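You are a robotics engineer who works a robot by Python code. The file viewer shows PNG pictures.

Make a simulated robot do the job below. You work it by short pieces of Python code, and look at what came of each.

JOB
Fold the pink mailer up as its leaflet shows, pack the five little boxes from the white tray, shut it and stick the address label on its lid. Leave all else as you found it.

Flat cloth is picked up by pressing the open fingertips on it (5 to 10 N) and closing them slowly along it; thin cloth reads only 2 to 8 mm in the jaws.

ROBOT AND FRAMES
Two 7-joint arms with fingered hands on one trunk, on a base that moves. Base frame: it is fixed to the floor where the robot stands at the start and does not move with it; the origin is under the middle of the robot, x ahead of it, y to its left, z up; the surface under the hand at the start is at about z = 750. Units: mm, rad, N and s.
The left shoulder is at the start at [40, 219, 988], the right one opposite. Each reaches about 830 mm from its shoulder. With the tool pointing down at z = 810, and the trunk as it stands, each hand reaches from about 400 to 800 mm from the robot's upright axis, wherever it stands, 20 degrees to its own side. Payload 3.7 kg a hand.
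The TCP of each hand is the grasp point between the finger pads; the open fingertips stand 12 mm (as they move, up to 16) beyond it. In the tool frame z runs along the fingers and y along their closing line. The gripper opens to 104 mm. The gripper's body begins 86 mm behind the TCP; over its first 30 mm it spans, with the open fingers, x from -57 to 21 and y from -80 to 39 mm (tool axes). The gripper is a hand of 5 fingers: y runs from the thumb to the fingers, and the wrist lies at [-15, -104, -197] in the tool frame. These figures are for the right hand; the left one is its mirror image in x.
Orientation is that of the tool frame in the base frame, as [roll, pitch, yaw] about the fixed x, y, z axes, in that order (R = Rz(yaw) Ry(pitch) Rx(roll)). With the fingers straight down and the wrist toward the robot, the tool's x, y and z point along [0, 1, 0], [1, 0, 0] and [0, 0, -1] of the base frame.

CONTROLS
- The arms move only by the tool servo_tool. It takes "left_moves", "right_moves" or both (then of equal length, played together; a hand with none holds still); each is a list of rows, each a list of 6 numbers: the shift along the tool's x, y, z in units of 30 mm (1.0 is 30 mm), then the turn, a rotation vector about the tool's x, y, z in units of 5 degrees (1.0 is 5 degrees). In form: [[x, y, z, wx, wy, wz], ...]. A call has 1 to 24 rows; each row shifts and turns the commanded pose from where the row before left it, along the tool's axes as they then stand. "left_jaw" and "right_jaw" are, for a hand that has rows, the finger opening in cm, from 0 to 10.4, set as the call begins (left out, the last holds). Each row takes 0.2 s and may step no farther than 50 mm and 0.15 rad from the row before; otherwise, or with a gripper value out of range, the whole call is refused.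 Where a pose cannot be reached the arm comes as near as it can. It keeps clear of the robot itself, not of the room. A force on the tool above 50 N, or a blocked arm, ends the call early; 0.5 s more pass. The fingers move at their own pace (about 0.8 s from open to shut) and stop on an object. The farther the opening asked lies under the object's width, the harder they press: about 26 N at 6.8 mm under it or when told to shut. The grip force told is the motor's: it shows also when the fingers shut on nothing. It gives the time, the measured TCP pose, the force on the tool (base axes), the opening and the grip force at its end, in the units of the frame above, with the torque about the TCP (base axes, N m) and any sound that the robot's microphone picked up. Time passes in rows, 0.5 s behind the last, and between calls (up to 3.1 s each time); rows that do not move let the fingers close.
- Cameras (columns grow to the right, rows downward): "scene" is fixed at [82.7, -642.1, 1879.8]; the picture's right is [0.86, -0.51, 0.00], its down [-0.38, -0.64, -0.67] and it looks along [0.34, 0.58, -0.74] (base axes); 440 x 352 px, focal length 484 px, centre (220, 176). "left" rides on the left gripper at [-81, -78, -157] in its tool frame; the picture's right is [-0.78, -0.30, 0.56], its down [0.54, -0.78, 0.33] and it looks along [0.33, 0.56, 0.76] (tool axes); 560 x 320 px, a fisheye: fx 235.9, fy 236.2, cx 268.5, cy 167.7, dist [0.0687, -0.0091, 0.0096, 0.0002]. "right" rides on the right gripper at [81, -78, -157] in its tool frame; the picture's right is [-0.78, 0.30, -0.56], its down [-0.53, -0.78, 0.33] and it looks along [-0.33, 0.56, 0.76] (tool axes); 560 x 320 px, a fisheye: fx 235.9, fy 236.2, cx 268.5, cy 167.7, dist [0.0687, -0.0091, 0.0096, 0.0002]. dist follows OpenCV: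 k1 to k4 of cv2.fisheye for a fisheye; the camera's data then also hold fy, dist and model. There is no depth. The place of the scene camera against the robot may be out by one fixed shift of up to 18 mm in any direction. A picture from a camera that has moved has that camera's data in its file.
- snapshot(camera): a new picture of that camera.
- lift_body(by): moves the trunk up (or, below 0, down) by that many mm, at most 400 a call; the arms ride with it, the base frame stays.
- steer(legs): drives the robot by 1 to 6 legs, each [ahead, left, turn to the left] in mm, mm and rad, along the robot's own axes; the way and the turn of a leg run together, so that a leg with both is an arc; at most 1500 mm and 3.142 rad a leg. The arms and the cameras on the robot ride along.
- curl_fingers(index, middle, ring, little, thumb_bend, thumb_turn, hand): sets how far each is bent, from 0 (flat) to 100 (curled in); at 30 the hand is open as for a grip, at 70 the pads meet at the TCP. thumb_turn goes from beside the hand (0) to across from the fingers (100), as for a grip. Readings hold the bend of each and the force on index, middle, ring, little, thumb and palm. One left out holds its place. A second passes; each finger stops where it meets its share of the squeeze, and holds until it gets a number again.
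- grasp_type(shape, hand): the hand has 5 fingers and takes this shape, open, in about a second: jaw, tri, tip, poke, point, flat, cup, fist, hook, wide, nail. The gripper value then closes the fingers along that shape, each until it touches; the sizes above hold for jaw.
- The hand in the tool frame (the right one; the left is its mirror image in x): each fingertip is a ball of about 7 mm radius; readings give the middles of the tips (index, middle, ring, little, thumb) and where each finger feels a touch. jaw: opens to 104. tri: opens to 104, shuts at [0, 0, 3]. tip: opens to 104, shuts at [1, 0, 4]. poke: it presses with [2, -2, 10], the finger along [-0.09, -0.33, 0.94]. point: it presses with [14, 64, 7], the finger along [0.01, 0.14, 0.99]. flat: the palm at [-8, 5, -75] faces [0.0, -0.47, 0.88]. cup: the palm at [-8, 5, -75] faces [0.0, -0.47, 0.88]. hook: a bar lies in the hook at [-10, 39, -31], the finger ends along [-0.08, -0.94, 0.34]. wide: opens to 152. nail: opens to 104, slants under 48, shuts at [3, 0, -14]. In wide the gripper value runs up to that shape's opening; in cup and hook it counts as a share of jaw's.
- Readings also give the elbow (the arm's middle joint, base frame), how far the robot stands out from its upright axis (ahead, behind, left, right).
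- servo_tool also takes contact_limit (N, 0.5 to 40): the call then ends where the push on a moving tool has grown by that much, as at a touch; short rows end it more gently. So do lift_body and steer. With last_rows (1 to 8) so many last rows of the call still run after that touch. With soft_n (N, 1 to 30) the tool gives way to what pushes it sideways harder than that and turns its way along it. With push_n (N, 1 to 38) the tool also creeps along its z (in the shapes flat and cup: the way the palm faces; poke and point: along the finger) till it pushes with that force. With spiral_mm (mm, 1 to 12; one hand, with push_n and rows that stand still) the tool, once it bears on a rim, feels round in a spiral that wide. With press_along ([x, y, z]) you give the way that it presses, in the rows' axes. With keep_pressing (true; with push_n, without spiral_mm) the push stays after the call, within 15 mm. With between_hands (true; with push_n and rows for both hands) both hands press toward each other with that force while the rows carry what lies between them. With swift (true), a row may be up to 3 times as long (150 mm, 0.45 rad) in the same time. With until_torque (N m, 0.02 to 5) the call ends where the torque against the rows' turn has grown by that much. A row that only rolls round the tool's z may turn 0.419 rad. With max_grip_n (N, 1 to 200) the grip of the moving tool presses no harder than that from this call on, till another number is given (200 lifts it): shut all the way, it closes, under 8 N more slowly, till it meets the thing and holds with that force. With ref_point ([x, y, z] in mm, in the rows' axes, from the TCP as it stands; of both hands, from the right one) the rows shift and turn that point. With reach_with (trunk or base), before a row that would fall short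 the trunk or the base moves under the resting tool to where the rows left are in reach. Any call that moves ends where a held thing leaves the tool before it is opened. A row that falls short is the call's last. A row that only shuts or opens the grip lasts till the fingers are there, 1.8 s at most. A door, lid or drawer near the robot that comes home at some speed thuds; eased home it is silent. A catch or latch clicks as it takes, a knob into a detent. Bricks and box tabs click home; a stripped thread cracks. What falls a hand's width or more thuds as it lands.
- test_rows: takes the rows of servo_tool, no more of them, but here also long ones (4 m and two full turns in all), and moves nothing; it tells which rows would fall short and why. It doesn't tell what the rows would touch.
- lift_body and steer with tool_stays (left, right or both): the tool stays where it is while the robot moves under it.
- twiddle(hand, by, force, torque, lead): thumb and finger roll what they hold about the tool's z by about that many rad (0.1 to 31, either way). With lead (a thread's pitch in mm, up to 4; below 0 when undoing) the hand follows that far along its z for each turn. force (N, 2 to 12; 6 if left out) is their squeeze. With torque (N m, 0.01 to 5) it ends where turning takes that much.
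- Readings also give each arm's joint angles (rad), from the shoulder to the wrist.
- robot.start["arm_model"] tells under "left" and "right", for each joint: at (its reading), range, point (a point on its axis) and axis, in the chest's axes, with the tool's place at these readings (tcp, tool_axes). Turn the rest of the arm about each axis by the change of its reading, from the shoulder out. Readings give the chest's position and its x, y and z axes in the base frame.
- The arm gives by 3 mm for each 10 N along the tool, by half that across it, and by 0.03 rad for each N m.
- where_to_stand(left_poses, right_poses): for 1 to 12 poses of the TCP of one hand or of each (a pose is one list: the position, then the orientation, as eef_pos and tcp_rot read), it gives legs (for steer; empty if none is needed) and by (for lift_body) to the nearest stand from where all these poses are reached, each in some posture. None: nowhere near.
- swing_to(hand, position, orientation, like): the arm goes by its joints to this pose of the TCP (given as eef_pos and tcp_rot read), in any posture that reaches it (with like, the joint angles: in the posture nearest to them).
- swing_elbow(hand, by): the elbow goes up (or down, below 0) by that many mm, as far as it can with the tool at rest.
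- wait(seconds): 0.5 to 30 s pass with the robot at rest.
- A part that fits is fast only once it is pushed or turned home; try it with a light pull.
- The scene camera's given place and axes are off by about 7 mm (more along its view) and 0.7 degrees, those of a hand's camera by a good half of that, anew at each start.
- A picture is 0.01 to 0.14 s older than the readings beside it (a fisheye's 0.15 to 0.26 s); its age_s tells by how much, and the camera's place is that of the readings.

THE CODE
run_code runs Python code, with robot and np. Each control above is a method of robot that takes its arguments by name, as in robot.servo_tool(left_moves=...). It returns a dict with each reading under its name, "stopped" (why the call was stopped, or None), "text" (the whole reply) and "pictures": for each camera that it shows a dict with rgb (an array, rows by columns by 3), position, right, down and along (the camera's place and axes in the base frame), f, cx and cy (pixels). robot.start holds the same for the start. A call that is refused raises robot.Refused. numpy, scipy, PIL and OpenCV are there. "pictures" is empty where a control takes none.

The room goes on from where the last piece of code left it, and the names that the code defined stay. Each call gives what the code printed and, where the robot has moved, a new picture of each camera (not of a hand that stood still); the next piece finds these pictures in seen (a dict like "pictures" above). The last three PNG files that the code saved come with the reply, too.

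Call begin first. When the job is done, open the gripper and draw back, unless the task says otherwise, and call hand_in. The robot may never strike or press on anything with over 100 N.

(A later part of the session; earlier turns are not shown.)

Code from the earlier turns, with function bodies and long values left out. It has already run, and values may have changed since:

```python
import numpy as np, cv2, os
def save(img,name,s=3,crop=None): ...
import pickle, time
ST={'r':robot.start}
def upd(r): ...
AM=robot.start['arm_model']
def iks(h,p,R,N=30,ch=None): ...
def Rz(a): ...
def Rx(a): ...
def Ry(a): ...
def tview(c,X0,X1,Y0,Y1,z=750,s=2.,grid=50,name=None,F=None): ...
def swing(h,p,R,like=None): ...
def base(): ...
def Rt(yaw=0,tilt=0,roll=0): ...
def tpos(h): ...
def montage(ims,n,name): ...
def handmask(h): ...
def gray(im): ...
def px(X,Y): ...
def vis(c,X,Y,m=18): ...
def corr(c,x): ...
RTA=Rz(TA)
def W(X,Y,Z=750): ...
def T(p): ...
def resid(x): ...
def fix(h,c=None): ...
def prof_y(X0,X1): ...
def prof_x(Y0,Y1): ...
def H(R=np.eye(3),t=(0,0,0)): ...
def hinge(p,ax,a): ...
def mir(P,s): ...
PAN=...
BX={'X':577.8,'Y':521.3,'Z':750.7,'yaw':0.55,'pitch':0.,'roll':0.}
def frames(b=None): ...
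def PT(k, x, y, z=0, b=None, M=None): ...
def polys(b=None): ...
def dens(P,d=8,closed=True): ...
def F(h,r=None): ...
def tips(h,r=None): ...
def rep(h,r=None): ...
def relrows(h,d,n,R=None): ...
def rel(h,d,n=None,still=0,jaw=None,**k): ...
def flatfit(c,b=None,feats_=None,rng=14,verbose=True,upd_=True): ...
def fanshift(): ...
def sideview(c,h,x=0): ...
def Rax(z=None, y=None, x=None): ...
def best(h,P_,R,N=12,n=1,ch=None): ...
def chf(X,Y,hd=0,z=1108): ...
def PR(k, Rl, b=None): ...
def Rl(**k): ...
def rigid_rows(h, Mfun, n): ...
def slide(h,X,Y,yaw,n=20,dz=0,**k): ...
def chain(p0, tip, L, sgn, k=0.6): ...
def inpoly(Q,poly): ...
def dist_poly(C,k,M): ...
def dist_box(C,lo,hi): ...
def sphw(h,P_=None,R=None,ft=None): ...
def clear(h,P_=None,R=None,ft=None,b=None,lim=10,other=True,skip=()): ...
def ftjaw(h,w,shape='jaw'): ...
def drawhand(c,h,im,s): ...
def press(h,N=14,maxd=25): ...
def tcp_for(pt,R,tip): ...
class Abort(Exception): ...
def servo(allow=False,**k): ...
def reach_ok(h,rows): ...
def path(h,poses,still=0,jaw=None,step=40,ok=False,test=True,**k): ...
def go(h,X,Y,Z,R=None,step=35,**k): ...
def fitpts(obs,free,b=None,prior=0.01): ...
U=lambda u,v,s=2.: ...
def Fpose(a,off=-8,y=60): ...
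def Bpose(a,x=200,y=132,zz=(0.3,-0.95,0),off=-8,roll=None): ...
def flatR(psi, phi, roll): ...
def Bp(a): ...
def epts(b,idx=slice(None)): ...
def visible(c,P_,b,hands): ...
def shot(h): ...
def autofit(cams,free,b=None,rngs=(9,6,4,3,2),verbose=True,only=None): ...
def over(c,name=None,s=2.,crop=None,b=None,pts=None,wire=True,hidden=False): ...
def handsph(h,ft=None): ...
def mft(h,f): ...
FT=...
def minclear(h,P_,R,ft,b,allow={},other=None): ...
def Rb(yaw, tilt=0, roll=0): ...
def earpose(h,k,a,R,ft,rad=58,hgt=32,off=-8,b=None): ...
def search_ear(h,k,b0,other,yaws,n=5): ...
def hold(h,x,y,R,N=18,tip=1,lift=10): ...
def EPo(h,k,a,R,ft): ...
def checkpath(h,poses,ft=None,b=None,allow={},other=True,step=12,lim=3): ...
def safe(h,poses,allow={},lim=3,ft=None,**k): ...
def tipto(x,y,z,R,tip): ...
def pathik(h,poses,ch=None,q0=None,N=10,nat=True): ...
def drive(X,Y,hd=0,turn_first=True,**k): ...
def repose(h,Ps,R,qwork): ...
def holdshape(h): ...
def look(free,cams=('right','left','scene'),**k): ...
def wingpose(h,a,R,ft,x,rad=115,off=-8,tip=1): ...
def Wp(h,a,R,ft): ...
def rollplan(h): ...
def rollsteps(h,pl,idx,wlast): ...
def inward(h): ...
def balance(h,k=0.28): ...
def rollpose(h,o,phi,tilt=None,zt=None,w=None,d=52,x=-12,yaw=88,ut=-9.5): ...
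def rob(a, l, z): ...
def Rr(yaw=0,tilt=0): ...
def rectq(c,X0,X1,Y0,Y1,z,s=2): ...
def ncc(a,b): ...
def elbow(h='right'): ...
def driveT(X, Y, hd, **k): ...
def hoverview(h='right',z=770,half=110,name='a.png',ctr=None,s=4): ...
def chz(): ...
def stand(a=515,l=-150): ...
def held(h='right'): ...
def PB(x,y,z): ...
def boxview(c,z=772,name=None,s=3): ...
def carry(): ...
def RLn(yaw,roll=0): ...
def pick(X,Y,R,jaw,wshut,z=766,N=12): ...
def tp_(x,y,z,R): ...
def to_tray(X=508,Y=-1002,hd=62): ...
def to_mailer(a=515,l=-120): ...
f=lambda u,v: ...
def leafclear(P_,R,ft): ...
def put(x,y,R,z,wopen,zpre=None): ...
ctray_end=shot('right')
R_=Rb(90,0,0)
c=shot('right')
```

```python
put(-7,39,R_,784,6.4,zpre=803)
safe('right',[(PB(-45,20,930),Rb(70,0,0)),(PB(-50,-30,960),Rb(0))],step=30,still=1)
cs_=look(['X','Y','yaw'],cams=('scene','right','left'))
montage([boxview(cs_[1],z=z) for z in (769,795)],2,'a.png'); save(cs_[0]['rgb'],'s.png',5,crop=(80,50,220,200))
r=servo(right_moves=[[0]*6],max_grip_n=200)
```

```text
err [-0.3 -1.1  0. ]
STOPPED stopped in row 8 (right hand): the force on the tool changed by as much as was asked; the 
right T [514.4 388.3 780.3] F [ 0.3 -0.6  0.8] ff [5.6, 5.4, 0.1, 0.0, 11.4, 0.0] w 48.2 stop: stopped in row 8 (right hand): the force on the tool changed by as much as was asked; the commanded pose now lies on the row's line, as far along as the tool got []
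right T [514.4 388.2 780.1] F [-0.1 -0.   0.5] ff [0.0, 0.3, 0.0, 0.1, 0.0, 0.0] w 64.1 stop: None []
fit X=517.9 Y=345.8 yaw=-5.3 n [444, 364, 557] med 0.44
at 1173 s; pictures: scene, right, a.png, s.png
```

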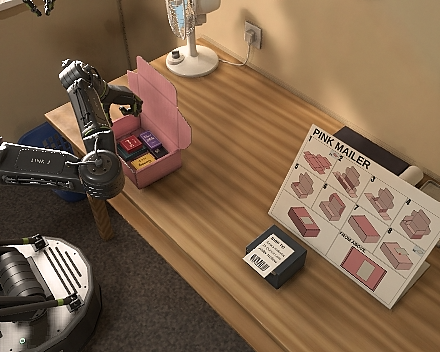

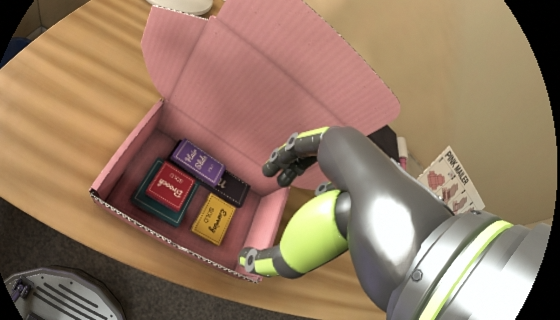

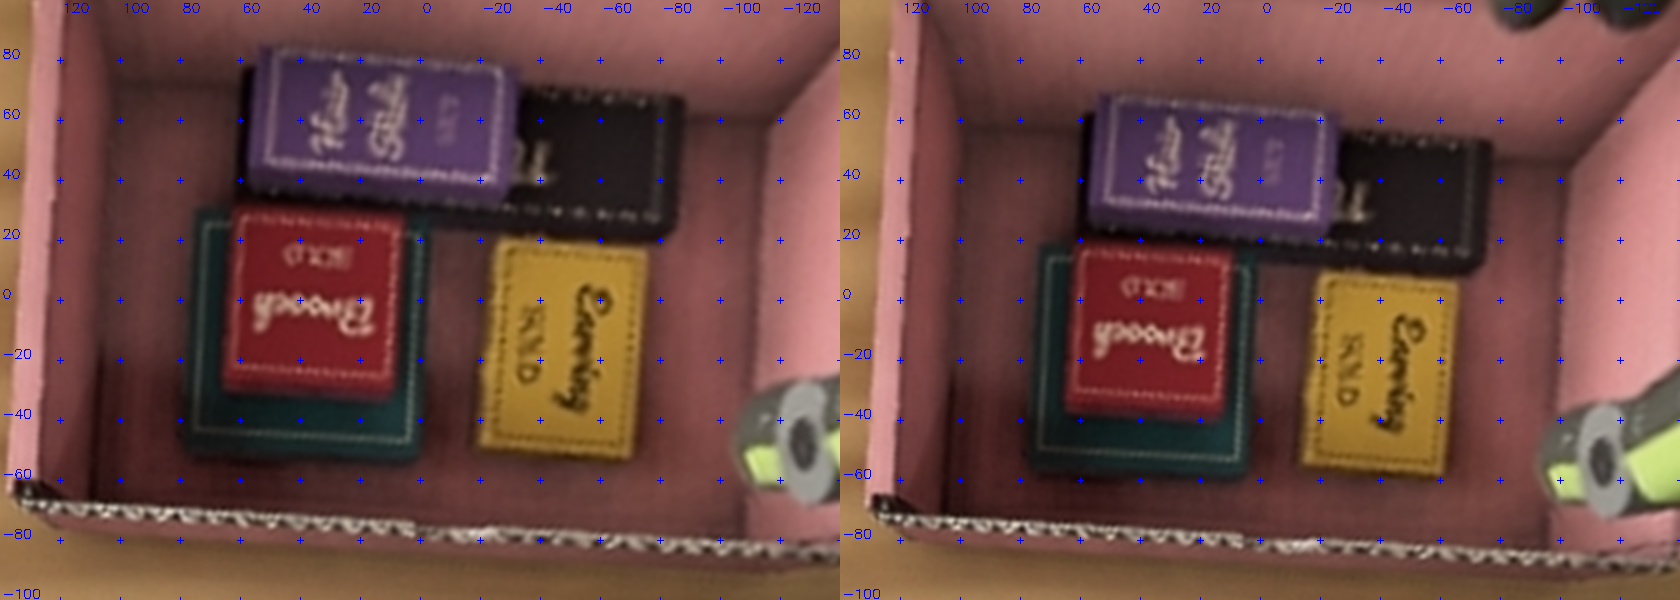

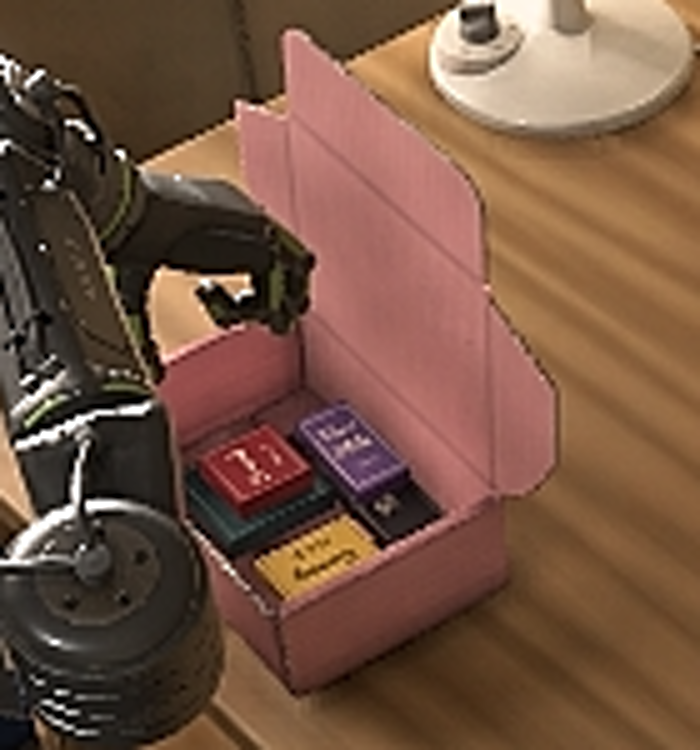

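```python
upd(robot.wait(seconds=0.5))
cs_=look(['X','Y','yaw','B','F'],cams=('scene','right','left'))
montage([boxview(cs_[1],z=z) for z in (769,792)],2,'a.png')
for k in ('lid','tuck','fL','fR','B','sL','iL','oL'): print(k,PAN[k])
print(FT)
```

```text
fit X=518.6 Y=347.2 yaw=-5.1 B=87.8 F=85.6 n [457, 449, 554] med 0.43
lid ('B', (154.2, 0), (0, -1, 0), [(154.2, -111.7), (154.2, 111.7), (309.2, 111.7), (309.2, -111.7)])
tuck ('lid', (309.2, 0), (0, -1, 0), [(309.2, -107.5), (309.2, 107.5), (362, 107.5), (374, 102), (379.7, 90), (379.7, -90), (374, -102), (362, -107.5)])
fL ('lid', (0, 111.7), (1, 0, 0), [(157, 111.7), (161, 128), (174, 145), (198, 164), (225, 178.5), (281, 178.5), (304, 111.7)])
fR ('lid', (0, -111.7), (-1, 0, 0), [(157, -111.7), (161, -128), (174, -145), (198, -164), (225, -178.5), (281, -178.5), (304, -111.7)])
B ('base', (79.2, 0), (0, -1, 0), [(79.2, -120), (79.2, 120), (154.2, 120), (154.2, -120)])
sL ('oL', (0, 198.2), (1, 0, 0), [(-76.5, 198.2), (76.5, 198.2), (76.5, 205.8), (-76.5, 205.8)])
iL ('sL', (0, 205.8), (1, 0, 0), [(-76.5, 205.8), (76.5, 205.8), (73.5, 279.3), (56, 279.3), (54, 281.8), (29, 281.8), (27, 279.3), (-27, 279.3), (-29, 281.8), (-54, 281.8), (-56, 279.3), (-73.5, 279.3)])
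oL ('base', (0, 123.2), (1, 0, 0), [(-80.5, 123.2), (80.5, 123.2), (80.5, 198.2), (-80.5, 198.2)])
{'poke': [[2, 2, 4], [-9.6, -3.8, -45], [-24.8, -7.3, -54], [-38, -7.8, -59], [9, 0, -39]], 'point': [[14.1, 63.1, 0.4], [-10.2, -7, -56.6], [-24.7, -10.2, -61.9], [-37.9, -10.1, -66.5], [19.1, 30.4, -27.2]]}
at 1174 s; pictures: scene, a.png
```

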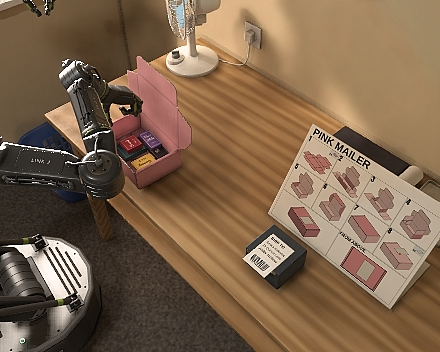

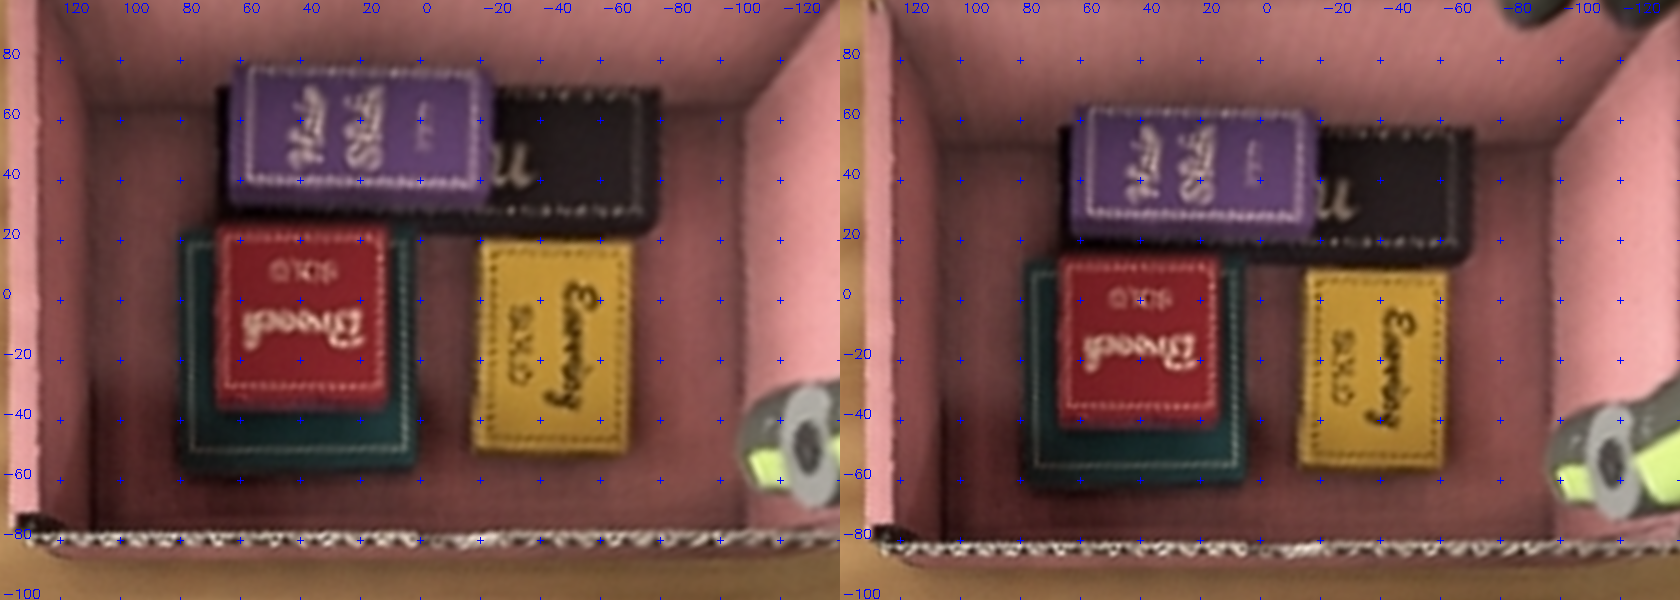

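```python
BX['F']=87.0; BX['B']=87.5
def lean(al): return float(np.interp(al,[0,15,30,50,75,200],[0,7,11,8,0,0]))
def flap_pt(side,al,u=62,s=48,d=7.75,lam=None):
    b=dict(BX); b['f'+side]=al; b['lid']=BX['lid']+(lean(al) if lam is None else lam)
    sg=1 if side=='L' else -1
    return PT('f'+side,154.2+u,sg*(111.7+s),-d,b),b
print([np.round(Rz(-BX['yaw'])@(flap_pt('R',a)[0]-PB(0,0,0)),0).tolist() for a in (0,30,60,90,123)])
ftpt=mft('right',FT['point'])
def flapR(al,p,side='R'):
    y0,y1,t0,t1,r0,r1=p; k=al/125.; sg=1 if side=='R' else -1
    return Rb(sg*(y0+(y1-y0)*k),t0+(t1-t0)*k,sg*(r0+(r1-r0)*k))
def evalflap(h,side,p,ft,ikq=True,als=(0,30,60,90,125),ch=None):
    cl_=99; poses=[]
    for al in als:
        pt,b=flap_pt(side,al); R=flapR(al,p,side); P_=tcp_for(pt,R,ft[0]); poses.append((P_,R))
        m=minclear(h,P_,R,ft,b,{'f'+side:['index3']})
        if m[0]<cl_: cl_=m[0]; wm=m+(al,)
    return wm,poses
rs=np.random.RandomState(1); res=[]
t0=time.time()
for it in range(400):
    p=(rs.uniform(70,115),rs.uniform(0,70),rs.uniform(0,50),rs.uniform(0,50),rs.uniform(10,45),rs.uniform(-10,40))
    wm,poses=evalflap('right','R',p,ftpt)
    if wm[0]>5: res.append((wm,p,poses))
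print(len(res),time.time()-t0)
out=[]
for wm,p,poses in res[:120]:
    m=pathik('right',poses,q0=[1.1,0.6,-1.2,1.3,1.6,-1.0,-0.6]); out.append((m[0],wm,np.round(p).tolist(),m[1],m[2]))
out.sort(key=lambda a:-a[0])
for o in out[:14]: print(o)
```

```text
[[93.0, -160.0, 887.0], [56.0, -157.0, 884.0], [42.0, -142.0, 886.0], [37.0, -119.0, 890.0], [41.0, -92.0, 890.0]]
36 25.622003316879272
(-0.27, (5.588314573371136, 'fR', 'index2', 0), [80.0, 30.0, 42.0, 23.0, 43.0, 8.0], [1.21, 0.49, -0.73, 0.03, 2.18, -1.93, -1.2], [0.75, 1.21, -0.97, 1.9, 1.27, -0.44, 0.14])
(-2.93, (6.427637010712164, 'fR', 'index2', 0), [79.0, 61.0, 1.0, 34.0, 25.0, 18.0], [1.49, 0.37, -1.11, 0.03, 1.76, -1.9, -1.49], [2.16, -0.4, -1.16, 0.03, 1.56, -2.01, -2.71])
(-3.0, (6.875971829248863, 'fR', 'index2', 0), [73.0, 29.0, 1.0, 15.0, 28.0, 38.0], [1.48, 0.39, -1.09, 0.03, 1.79, -1.89, -1.39], [2.07, -0.4, -1.23, 0.03, 1.7, -2.01, -2.32])
(-3.13, (5.1740441344977555, 'fR', 'index2', 125), [112.0, 55.0, 15.0, 15.0, 41.0, -4.0], [1.48, 0.3, -1.2, 0.03, 1.8, -2.01, -1.64], [2.4, -0.4, -1.51, 0.03, 1.03, -1.85, -2.52])
(-3.3, (5.317798014086296, 'fR', 'index2', 0), [88.0, 56.0, 10.0, 38.0, 20.0, 1.0], [1.47, 0.39, -1.05, 0.03, 1.79, -1.93, -1.64], [2.34, -0.4, -1.21, 0.03, 1.49, -1.94, -3.0])
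(-3.62, (6.408341126429541, 'fR', 'index2', 125), [77.0, 52.0, 2.0, 18.0, 40.0, 25.0], [1.47, 0.38, -1.08, 0.03, 1.79, -2.01, -1.29], [2.63, -0.4, -1.27, 0.03, 1.33, -2.01, -2.81])
(-3.75, (5.546132796959849, 'fR', 'index2', 0), [73.0, 26.0, 6.0, 32.0, 24.0, 40.0], [1.45, 0.41, -1.05, 0.03, 1.83, -1.85, -1.43], [2.97, -0.4, -1.36, 0.03, 1.58, -2.01, -3.0])
(-3.8, (6.238160301601811, 'fR', 'index2', 125), [96.0, 24.0, 3.0, 11.0, 33.0, 15.0], [1.51, 0.32, -1.18, 0.03, 1.73, -2.01, -1.6], [2.97, -0.4, -0.98, 0.03, 1.69, -1.95, -3.0])
(-3.83, (7.323438491264007, 'fR', 'index2', 0), [98.0, 26.0, 1.0, 19.0, 26.0, 37.0], [1.52, 0.31, -1.18, 0.03, 1.68, -2.01, -1.71], [2.97, -0.4, -1.21, 0.03, 1.36, -1.55, -3.0])
(-3.85, (5.279532568716327, 'fR', 'index2', 0), [105.0, 59.0, 2.0, 24.0, 18.0, 38.0], [1.53, 0.3, -1.18, 0.03, 1.66, -2.0, -1.88], [2.97, -0.4, -0.73, 0.03, 1.55, -2.01, -3.0])
(-3.85, (6.645672832373332, 'fR', 'index2', 0), [111.0, 16.0, 9.0, 20.0, 21.0, 31.0], [1.52, 0.3, -1.18, 0.03, 1.71, -2.01, -1.91], [2.97, -0.4, -1.12, 0.03, 1.52, -1.33, -3.0])
(-3.9, (5.003062159104367, 'fR', 'index2', 0), [109.0, 30.0, 3.0, 45.0, 17.0, 31.0], [1.54, 0.29, -1.19, 0.03, 1.66, -2.01, -1.95], [2.97, -0.4, -1.24, 0.03, 1.31, -1.44, -3.0])
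(-3.9, (5.112361264091682, 'fR', 'index2', 0), [101.0, 35.0, 12.0, 9.0, 16.0, 32.0], [1.49, 0.36, -1.06, 0.03, 1.74, -2.0, -1.82], [2.97, -0.4, -1.07, 0.03, 1.48, -1.47, -3.0])
(-3.92, (10.593991209824974, 'fR', 'index2', 125), [101.0, 58.0, 1.0, 38.0, 45.0, 27.0], [1.51, 0.27, -1.28, 0.03, 1.74, -2.01, -1.57], [2.97, -0.4, -0.84, 0.03, 1.61, -2.01, -3.0])
at 1174 s; pictures: none, as the robot has not moved
```

```python
def Rside(psi,dip,spin,side='R'):
    # finger heading psi (from +x toward the box's middle), dipping by dip; spin 0: back of the fingers up, 90: thumb side up
    sg=1 if side=='R' else -1
    return Rb(sg*psi,90-dip)@Rz(sg*spin)
R_=Rside(90,0,90); print(np.round(Rz(-BX['yaw'])@RTA.T@R_,2))
R_=Rside(90,0,90,'L'); print(np.round(Rz(-BX['yaw'])@RTA.T@R_,2))
ftpk=np.array([[1.9,0.8,3.1],[-9.3,-3.7,-47.5],[-25.4,-7.5,-55.2],[-38.5,-8.7,-62.5],[6.2,-3.,-40.9]])
q_now=np.array(ST['r']['right_joint angles']); rgR=np.array(AM['right']['range']); print(np.round(rgR,2).tolist())
t0=time.time()
for al in (0,60,125):
  pt,b=flap_pt('R',al,u=68,s=50)
  o=[]
  for psi in (50,70,90,105):
    for dip in (0,20,40):
      for spin in (30,60,90):
        R=Rside(psi,dip,spin); P_=tcp_for(pt,R,ftpk[0])
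        m=minclear('right',P_,R,ftpk,b,{'fR':['index3']})
        if m[0]>3:
            mm=pathik('right',[(P_,R)],q0=[1.0,0.6,-1.0,1.5,0.8,-0.3,0.0])
            o.append((mm[0],round(m[0]),m[1:],psi,dip,spin,mm[1]))
  o.sort(key=lambda a:-a[0]); print('al',al,len(o),time.time()-t0)
  for a in o[:10]: print('  ',a)
```

```text
[[-0.  1.  0.]
 [ 0. -0.  1.]
 [ 1.  0. -0.]]
[[ 0.  1. -0.]
 [ 0. -0. -1.]
 [-1.  0. -0.]]
[[-1.15, 2.97], [-0.4, 2.57], [-2.57, 2.57], [0.03, 2.51], [-2.86, 2.86], [-2.01, 2.01], [-3.0, 3.0]]
al 0 22 1.243192195892334
   (0.97, 6, ('fR', 'thumb3'), 70, 40, 90, [0.59, 0.82, -0.39, 1.54, 1.18, -0.83, 0.82])
   (0.89, 6, ('fR', 'index2'), 70, 20, 90, [0.58, 0.94, -0.64, 1.43, 1.97, -0.41, 0.38])
   (0.89, 4, ('fR', 'thumb3'), 90, 40, 90, [0.97, 0.91, -0.91, 1.18, 1.98, -0.84, 0.12])
   (0.77, 6, ('fR', 'index2'), 70, 0, 90, [1.17, 1.0, -1.8, 1.26, 1.02, 0.66, 1.98])
   (0.7, 3, ('fR', 'index2'), 70, 0, 60, [1.11, 0.82, -1.87, 0.94, 1.11, 1.13, 1.59])
   (0.65, 6, ('fR', 'index2'), 70, 40, 60, [0.77, 0.98, -0.82, 1.35, 2.21, -0.5, -0.37])
   (0.62, 4, ('fR', 'thumb3'), 105, 40, 90, [1.17, 0.76, -1.09, 0.79, 2.24, -1.15, -0.28])
   (0.57, 4, ('fR', 'index2'), 70, 20, 60, [1.34, 0.97, -1.99, 1.18, 0.95, 0.78, 1.53])
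   (0.43, 7, ('fR', 'thumb3'), 90, 40, 60, [1.01, 0.8, -0.92, 0.85, 2.43, -1.06, -0.75])
   (0.41, 10, ('fR', 'thumb3'), 90, 20, 90, [0.9, 0.84, -0.88, 0.97, 2.45, -0.91, -0.16])
al 60 31 2.182762861251831
   (1.01, 13, ('fR', 'thumb2'), 90, 40, 90, [0.76, 1.03, -0.76, 1.49, 1.85, -0.77, 0.3])
   (0.99, 7, ('fR', 'index2'), 50, 20, 30, [0.75, 1.11, -1.3, 1.53, 1.02, 0.71, 0.68])
   (0.99, 17, ('fR', 'index2'), 70, 0, 90, [0.9, 1.13, -1.48, 1.52, 1.0, 0.55, 1.82])
   (0.96, 13, ('fR', 'index2'), 50, 0, 60, [0.37, 0.95, -0.89, 1.56, 1.21, 0.7, 0.89])
   (0.83, 14, ('fR', 'thumb2'), 70, 20, 90, [0.33, 1.0, -0.46, 1.68, 1.73, -0.35, 0.62])
   (0.81, 5, ('fR', 'index2'), 50, 40, 30, [0.91, 1.23, -1.33, 1.7, 0.92, 0.24, 0.75])
   (0.79, 15, ('fR', 'index2'), 70, 0, 60, [1.03, 0.98, -1.77, 1.26, 1.11, 1.06, 1.41])
   (0.79, 13, ('fR', 'index2'), 70, 20, 60, [1.18, 1.14, -1.78, 1.47, 0.92, 0.65, 1.39])
   (0.76, 10, ('fR', 'index2'), 70, 40, 60, [0.57, 1.1, -0.72, 1.62, 2.1, -0.38, -0.22])
   (0.74, 12, ('fR', 'index2'), 50, 20, 60, [0.1, 0.83, -0.29, 1.77, 1.04, -0.01, 0.73])
al 125 17 2.8039793968200684
   (0.93, 7, ('fR', 'index2'), 70, 20, 60, [1.04, 1.09, -1.58, 1.59, 1.01, 0.5, 1.21])
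   (0.89, 10, ('fR', 'index2'), 70, 0, 60, [0.97, 0.95, -1.67, 1.38, 1.15, 0.94, 1.26])
   (0.89, 9, ('fR', 'index2'), 70, 0, 90, [0.67, 1.05, -1.15, 1.63, 1.03, 0.35, 1.65])
   (0.88, 6, ('oR', 'wrist'), 50, 0, 60, [0.24, 0.77, -0.66, 1.64, 1.15, 0.53, 0.74])
   (0.88, 9, ('fR', 'index2'), 50, 20, 30, [0.57, 1.02, -1.05, 1.63, 1.03, 0.54, 0.53])
   (0.73, 8, ('fR', 'index2'), 70, 20, 90, [0.28, 0.81, -0.34, 1.78, 1.23, -0.48, 0.98])
   (0.71, 3, ('fR', 'index2'), 50, 40, 30, [0.56, 1.06, -0.84, 1.8, 1.1, -0.02, 0.4])
   (0.66, 10, ('fR', 'index2'), 50, 20, 60, [0.08, 0.56, -0.17, 1.85, 0.81, -0.22, 0.73])
   (0.64, 5, ('fR', 'index2'), 70, 40, 90, [0.38, 0.66, -0.22, 1.88, 0.86, -1.0, 1.03])
   (0.63, 13, ('fR', 'index2'), 50, 0, 90, [0.01, 0.23, 0.04, 1.85, 0.9, -0.37, 0.94])
at 1174 s; pictures: none, as the robot has not moved
```

```python
def flap_path(side,als,ft,u=66,s=50):
    out=[]
    for al in als:
        k=np.clip(al/125.,0,1); R=Rside(86-14*k,18,85,side); pt,b=flap_pt(side,al,u=u,s=s); out.append((tcp_for(pt,R,ft[0]),R,b))
    return out
ftpkL=mft('left',ftpk)
RHL_=Rb(-40,15); PHL_=tcp_for(PB(-9,40,800),RHL_,ftpkL[0])
print(clear('left',PHL_,RHL_,ftpkL,lim=25,other=False), pathik('left',[(PHL_+[0,0,120],RHL_),(PHL_,RHL_)],q0=ST['r']['left_joint angles']))
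oth=sphw('left',PHL_,RHL_,ftpkL)
fp=flap_path('R',[0,15,30,45,60,75,90,105,120,130],ftpk)
for P_,R,b in fp: print(b['fR'],minclear('right',P_,R,ftpk,b,{'fR':['index3']},oth), minclear('left',PHL_,RHL_,ftpkL,b,{}))
for q0 in ([0.8,0.95,-0.9,1.3,2.0,-0.5,0.3],[1.1,1.0,-1.8,1.2,1.0,0.7,1.9],[0.3,0.8,-0.2,1.4,1.6,-0.7,0.5]):
    print(pathik('right',[(P_,R) for P_,R,b in fp],q0=q0))
print(np.round(q_now,2))
```

```text
[('F', 'thumb1', 14)] (0.66, [1.1, 0.34, -1.14, 1.85, 0.64, -1.2, 0.68], [0.9, 0.35, -1.24, 1.73, 0.42, -0.96, 0.69])
0 (9.687565049738293, 'fR', 'index2') (14.277214903514658, 'F', 'thumb1')
15 (9.938887115981565, 'fR', 'thumb2') (14.277214903514658, 'F', 'thumb1')
30 (10.787897405346197, 'fR', 'thumb2') (14.277214903514658, 'F', 'thumb1')
45 (13.874914948984305, 'fR', 'thumb2') (14.277214903514658, 'F', 'thumb1')
60 (15.95725276574996, 'fR', 'index2') (14.277214903514658, 'F', 'thumb1')
75 (15.04908781519643, 'fR', 'index2') (14.277214903514658, 'F', 'thumb1')
90 (13.54148088169487, 'fR', 'index2') (14.277214903514658, 'F', 'thumb1')
105 (11.251288935034449, 'fR', 'index2') (14.277214903514658, 'F', 'thumb1')
120 (8.300689227801513, 'fR', 'index2') (14.277214903514658, 'F', 'thumb1')
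130 (5.892540537792836, 'fR', 'index2') (14.277214903514658, 'F', 'thumb1')
(0.48, [0.74, 0.79, -0.63, 1.01, 2.34, -0.89, -0.2], [0.6, 1.05, -0.9, 1.71, 2.22, -0.09, 0.19])
(0.51, [1.42, 0.9, -2.06, 1.01, 0.53, 0.82, 2.3], [0.95, 1.12, -1.39, 1.71, 1.2, 0.14, 1.36])
(0.8, [0.64, 0.62, -0.2, 1.01, 1.91, -1.07, -0.06], [0.26, 0.73, -0.28, 1.71, 1.49, -0.49, 0.59])
[ 1.4  0.8 -1.3  2.1  1.  -1.6  1.2]
at 1174 s; pictures: none, as the robot has not moved
```

```python
safe('right',[(PB(-60,-120,1000),Rb(10,10)),(PB(-40,-260,1000),Rb(30,30))],step=30)
upd(robot.grasp_type(shape='poke',hand='right')); upd(robot.grasp_type(shape='poke',hand='left')); upd(robot.wait(seconds=0.5))
ftR=np.array(ST['r']['right_fingertips']); ftL=np.array(ST['r']['left_fingertips']); print(ftR[0],ftL[0])
def dB(x,y,z): return Rz(BX['yaw'])@np.array([x,y,z],float)
fp=flap_path('R',[0],ftR); P0_,R0_,_=fp[0]
repose('right',P0_+dB(-20,-110,50),R0_,[0.7,0.8,-0.5,1.2,1.9,-0.9,0.1]); rep('right')
PHL_=tcp_for(PB(-9,40,800),RHL_,ftL[0])
safe('left',[(PB(-80,200,1080),Rb(-10,5)),(PHL_+dB(-30,20,140),RHL_),(PHL_+dB(0,0,30),RHL_)],step=30,still=3); rep('left')
cs_=look(['X','Y','yaw'],cams=('scene','right','left'))
montage([cv2.resize(over(c,s=1.5),(840,480)) for c in cs_[1:]],2,'a.png')
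```

```text
[1.8 0.7 2.9] [-2.4  0.8  3. ]
right [0.83, 0.83, -0.36, 0.75, 2.17, -1.26, -0.18] want [0.83, 0.83, -0.36, 0.75, 2.17, -1.26, -0.18] elbow [184.3  41.1 985.4]
right T [566.3  66.9 939.3] F [-0.4 -0.  -0.5] ff [0.0, 0.1, 0.0, 0.0, 0.0, 0.0] w 0.0 stop: None []
left T [514.4 389.9 830.3] F [ 0.3 -0.2 -0.2] ff [0.0, 0.0, 0.1, 0.0, 0.0, 0.0] w 0.5 stop: None []
fit X=516.3 Y=349.8 yaw=-4.9 n [458, 412, 355] med 0.44
at 1187 s; pictures: scene, right, left, a.png
```

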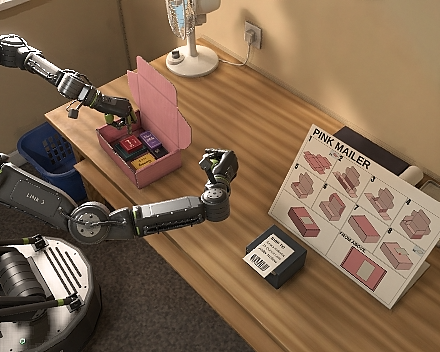

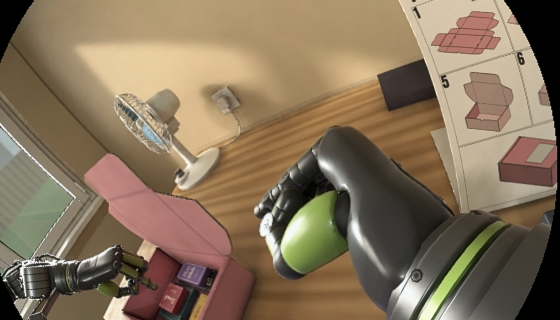

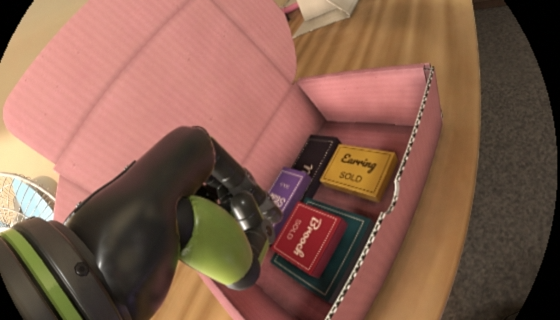

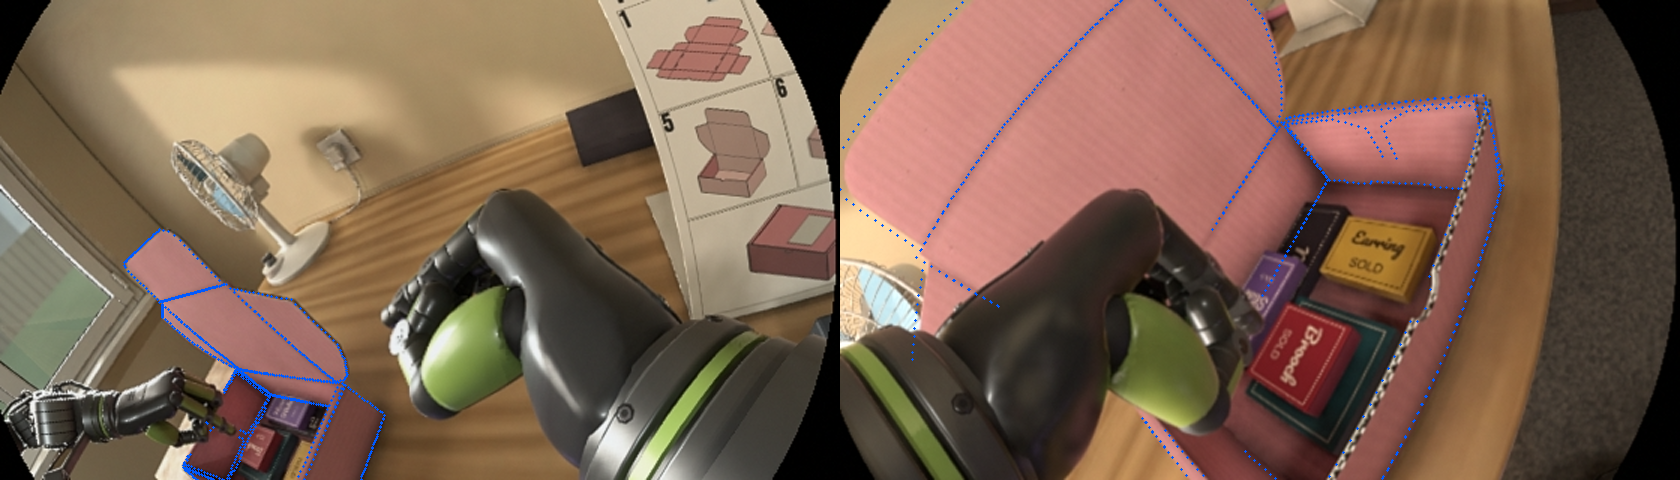

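```python
PHL_=tcp_for(PB(-9,39,800),RHL_,ftL[0])
go('left',*(PHL_+[0,0,10]),RHL_,step=10); r=press('left',N=14,maxd=28); print(np.round(tips('left')[0]))
fp=flap_path('R',[0],ftR); P0_,R0_,_=fp[0]
safe('right',[(P0_+dB(10,-50,10),R0_),(P0_+dB(10,0,0),R0_)],step=15,still=2,lim=3); rep('right'); rep('left')
cs_=look(['X','Y','yaw'],cams=('scene','right','left'))
montage([cv2.resize(over(c,s=1.5),(840,480)) for c in cs_[1:]],2,'a.png')
```

```text
left T [512.8 393.4 795. ] F [-0.6  0.5 10.5] ff [13.8, 0.0, 0.0, 0.0, 0.2, 0.0] w 0.5 stop: None []
[513. 392. 792.]
right T [603.3 176.4 889.2] F [-0.1 -0.1 -0.1] ff [0.1, 0.0, 0.1, 0.0, 0.5, 0.1] w 0.0 stop: None []
left T [512.5 393.7 794.8] F [-0.2  0.2 13.4] ff [15.0, 0.0, 0.1, 0.0, 0.1, 0.0] w 0.5 stop: None []
fit X=515.5 Y=349.3 yaw=-5.3 n [414, 297, 339] med 0.44
at 1195 s; pictures: scene, right, left, a.png
```

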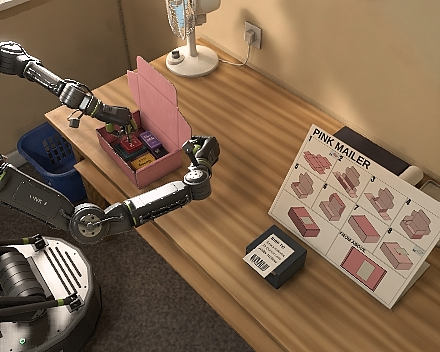

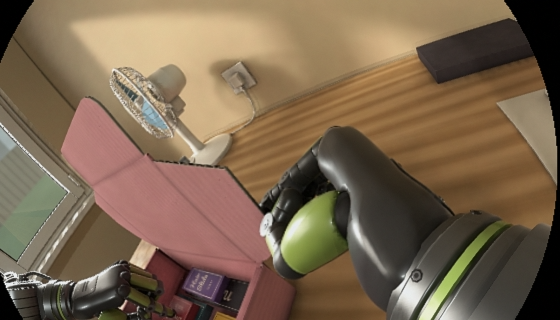

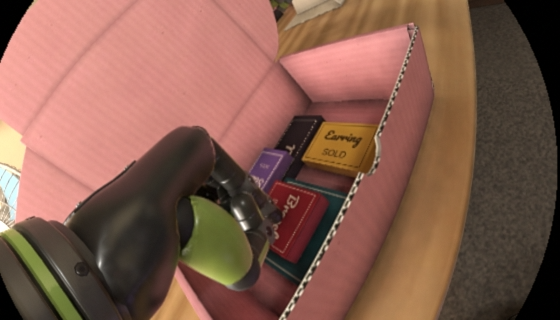

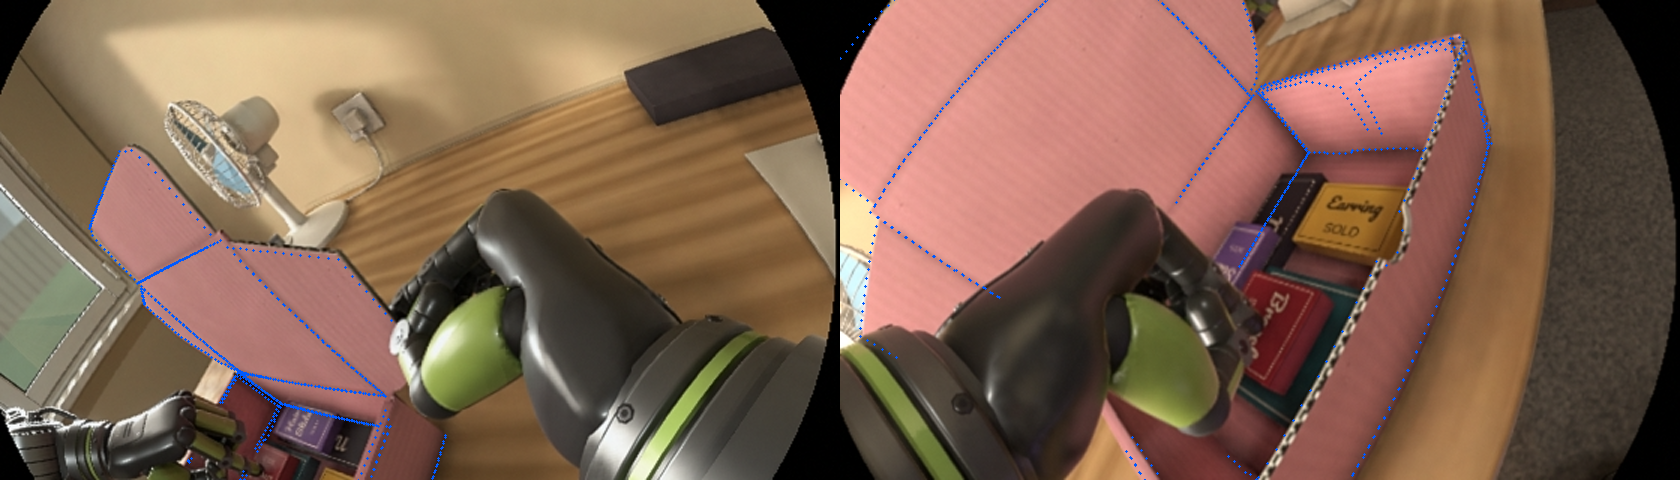

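```python
def flapgo(h,side,als,ft,**k):
    fp=flap_path(side,als,ft)
    r=path(h,[(P_,R) for P_,R,b in fp],step=6,still=2,**k); rep(h); return r
flapgo('right','R',[0,10,20],ftR); flapgo('right','R',[30,38,45],ftR); rep('left')
BX['fR']=45; BX['lid']=9
cs_=look(['lid','fR'],cams=('scene','right','left'))
montage([cv2.resize(over(c,s=1.5),(840,480)) for c in cs_[1:]],2,'a.png'); over(cs_[0],'s.png',5,crop=(80,50,240,200));
```

```text
right T [567.5 181.4 889.5] F [ 1.5 -0.8  0.1] ff [2.1, 0.1, 0.1, 0.0, 0.0, 0.1] w 0.0 stop: None []
right T [545.9 189.  888.3] F [ 1.6 -3.2  0.4] ff [2.7, 0.1, 0.0, 0.0, 0.0, 0.0] w 0.0 stop: None []
left T [513.5 392.5 795.2] F [ 2.1 -1.4 13.4] ff [13.1, 0.0, 0.0, 0.0, 0.0, 0.0] w 0.5 stop: None []
fit lid=14.9 fR=36.4 n [265, 243, 254] med 0.42
at 1200 s; pictures: scene, right, a.png, s.png
```

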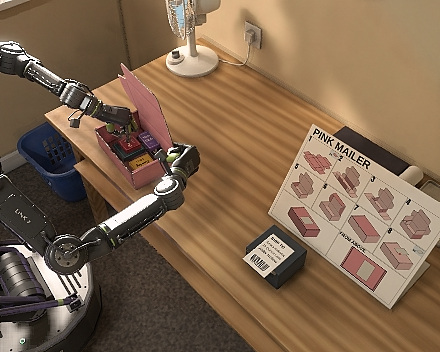

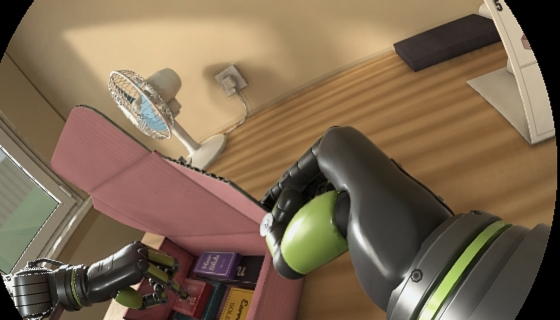

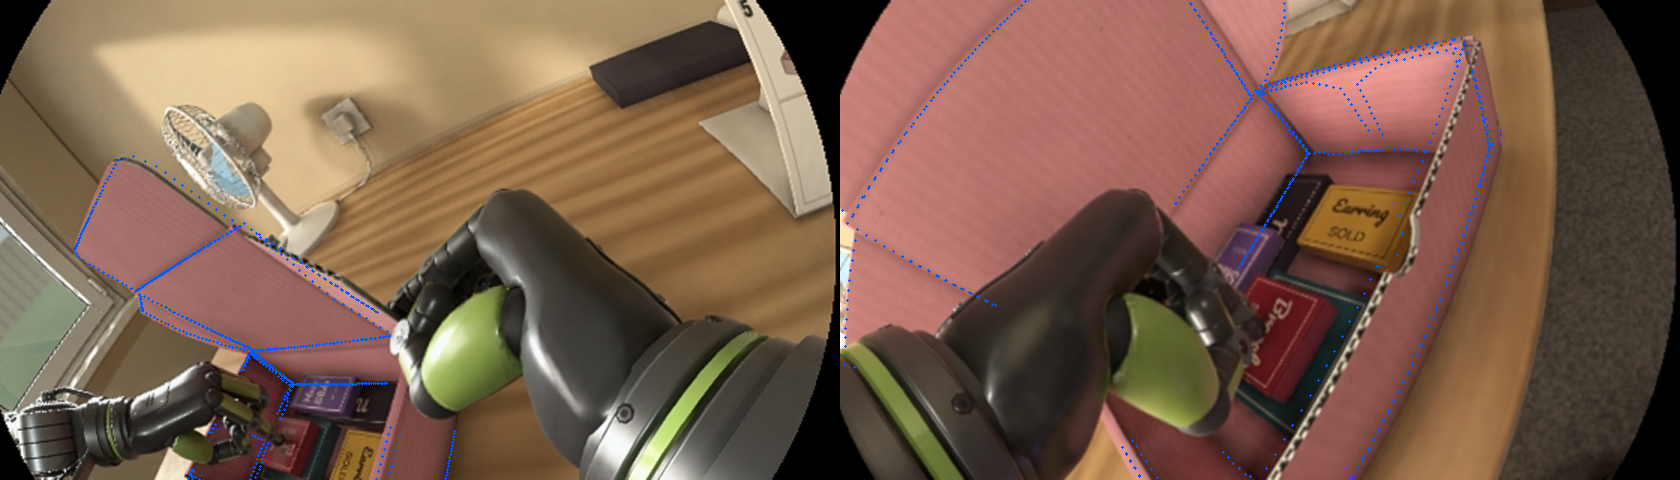

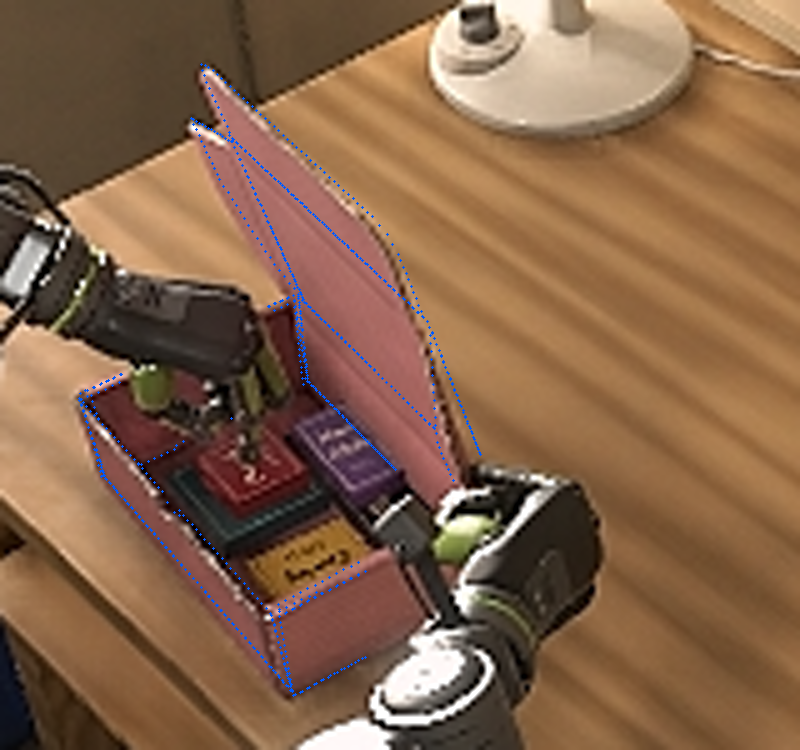

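```python
autofit(cs_,['X','Y','yaw','lid','fR','B'])
def onpanel(k,P_,b=None):
    M=frames(b)[k]; return (np.array(P_)-M[:3,3])@M[:3,:3]
def tiponflap(h,side):
    L=onpanel('f'+side,tips(h)[0]); return dict(u=round(L[0]-154.2,1),s=round(abs(L[1])-111.7,1),d=round(-L[2],1))
print(tiponflap('right','R'))
montage([cv2.resize(over(c,s=1.5),(840,480)) for c in cs_[1:]],2,'a.png'); over(cs_[0],'s.png',5,crop=(80,50,240,200));
```

```text
fit X=511.4 Y=350.3 yaw=-6.4 lid=9.0 fR=23.8 B=91.5 n [354, 307, 318] med 0.36
{'u': np.float64(66.4), 's': np.float64(41.7), 'd': np.float64(7.1)}
at 1200 s; pictures: a.png, s.png
```

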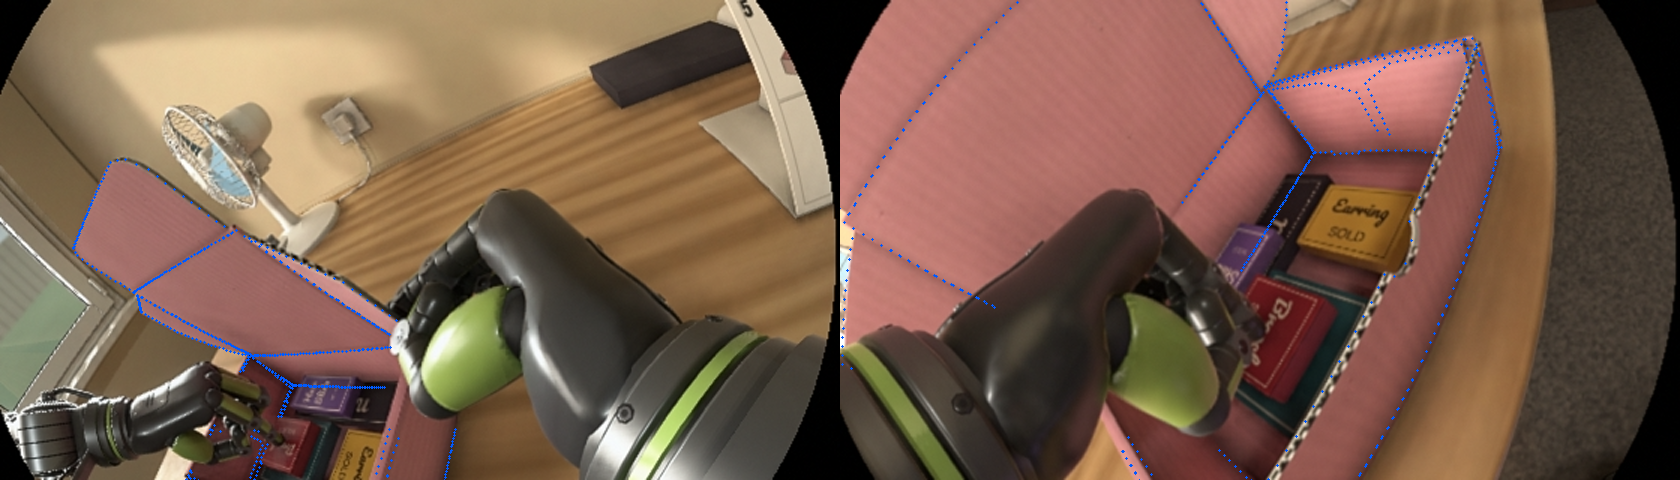

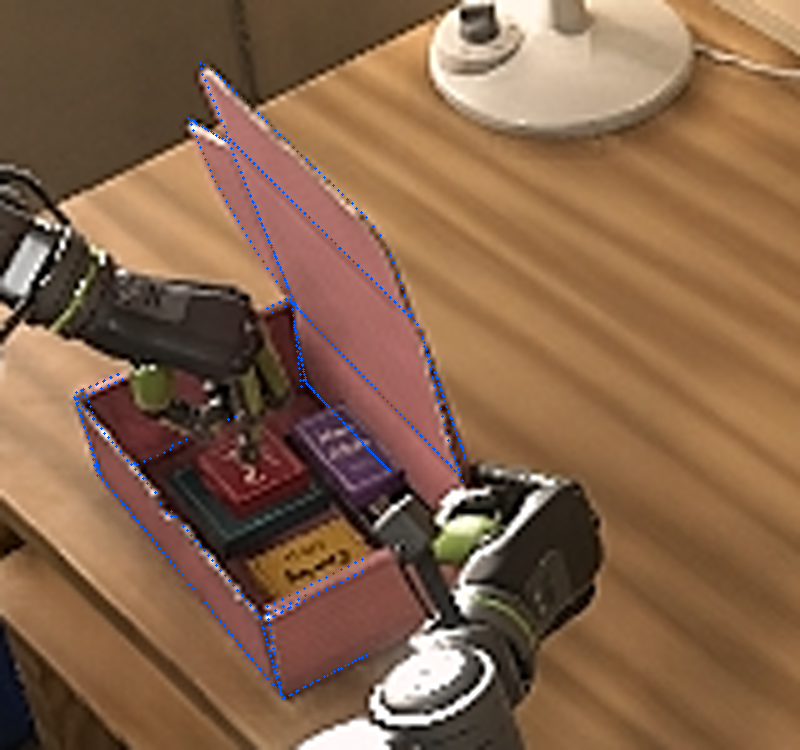

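```python
def flapstep(h,side,al,ft,s=46,u=67,free=('X','Y','yaw','lid','B'),dl=0):
    a0=BX['f'+side]; n=max(1,int(abs(al-a0)/8)); poses=[]; t=tiponflap(h,side)
    for i in range(1,n+1):
        a=a0+(al-a0)*i/n; k=np.clip(a/125.,0,1); R=Rside(86-14*k,18,85,side)
        pt,b=flap_pt(side,a,u=t['u']+(u-t['u'])*i/n,s=t['s']+(s-t['s'])*i/n,lam=dl*i/n); poses.append((tcp_for(pt,R,ft[0]),R))
    path(h,poses,step=6,still=2); rep(h)
    BX['f'+side]=al-3; BX['lid']+=dl
    global cs_
    cs_=look(list(free)+['f'+side],cams=('scene','right','left')); print('   ',{k:float(v) for k,v in tiponflap(h,side).items()})
def show3():
    montage([cv2.resize(over(c,s=1.5),(840,480)) for c in cs_[1:]],2,'a.png'); over(cs_[0],'s.png',5,crop=(80,50,240,200))
flapstep('right','R',42,ftR,s=44); flapstep('right','R',58,ftR,s=45); rep('left'); show3()
```

```text
right T [533.7 192.3 887.4] F [ 1.6 -3.   0.6] ff [3.9, 0.0, 0.0, 0.1, 0.5, 0.1] w 0.0 stop: None []
fit X=508.7 Y=352.6 yaw=-7.7 lid=6.2 B=94.0 fR=28.6 n [328, 310, 308] med 0.44
    {'u': 66.0, 's': 41.5, 'd': 8.2}
right T [515.4 208.5 882.8] F [ 3.  -1.7  0.9] ff [3.1, 0.0, 0.0, 0.0, 0.0, 0.0] w 0.0 stop: None []
fit X=507.8 Y=352.4 yaw=-7.8 lid=10.7 B=92.1 fR=59.4 n [290, 296, 300] med 0.44
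    {'u': 66.6, 's': 40.5, 'd': 6.8}
left T [512.4 393.4 791.8] F [ 0.6 -0.5 13.1] ff [13.3, 0.0, 0.0, 0.0, 0.0, 0.0] w 0.5 stop: None []
at 1203 s; pictures: scene, right, a.png, s.png
```

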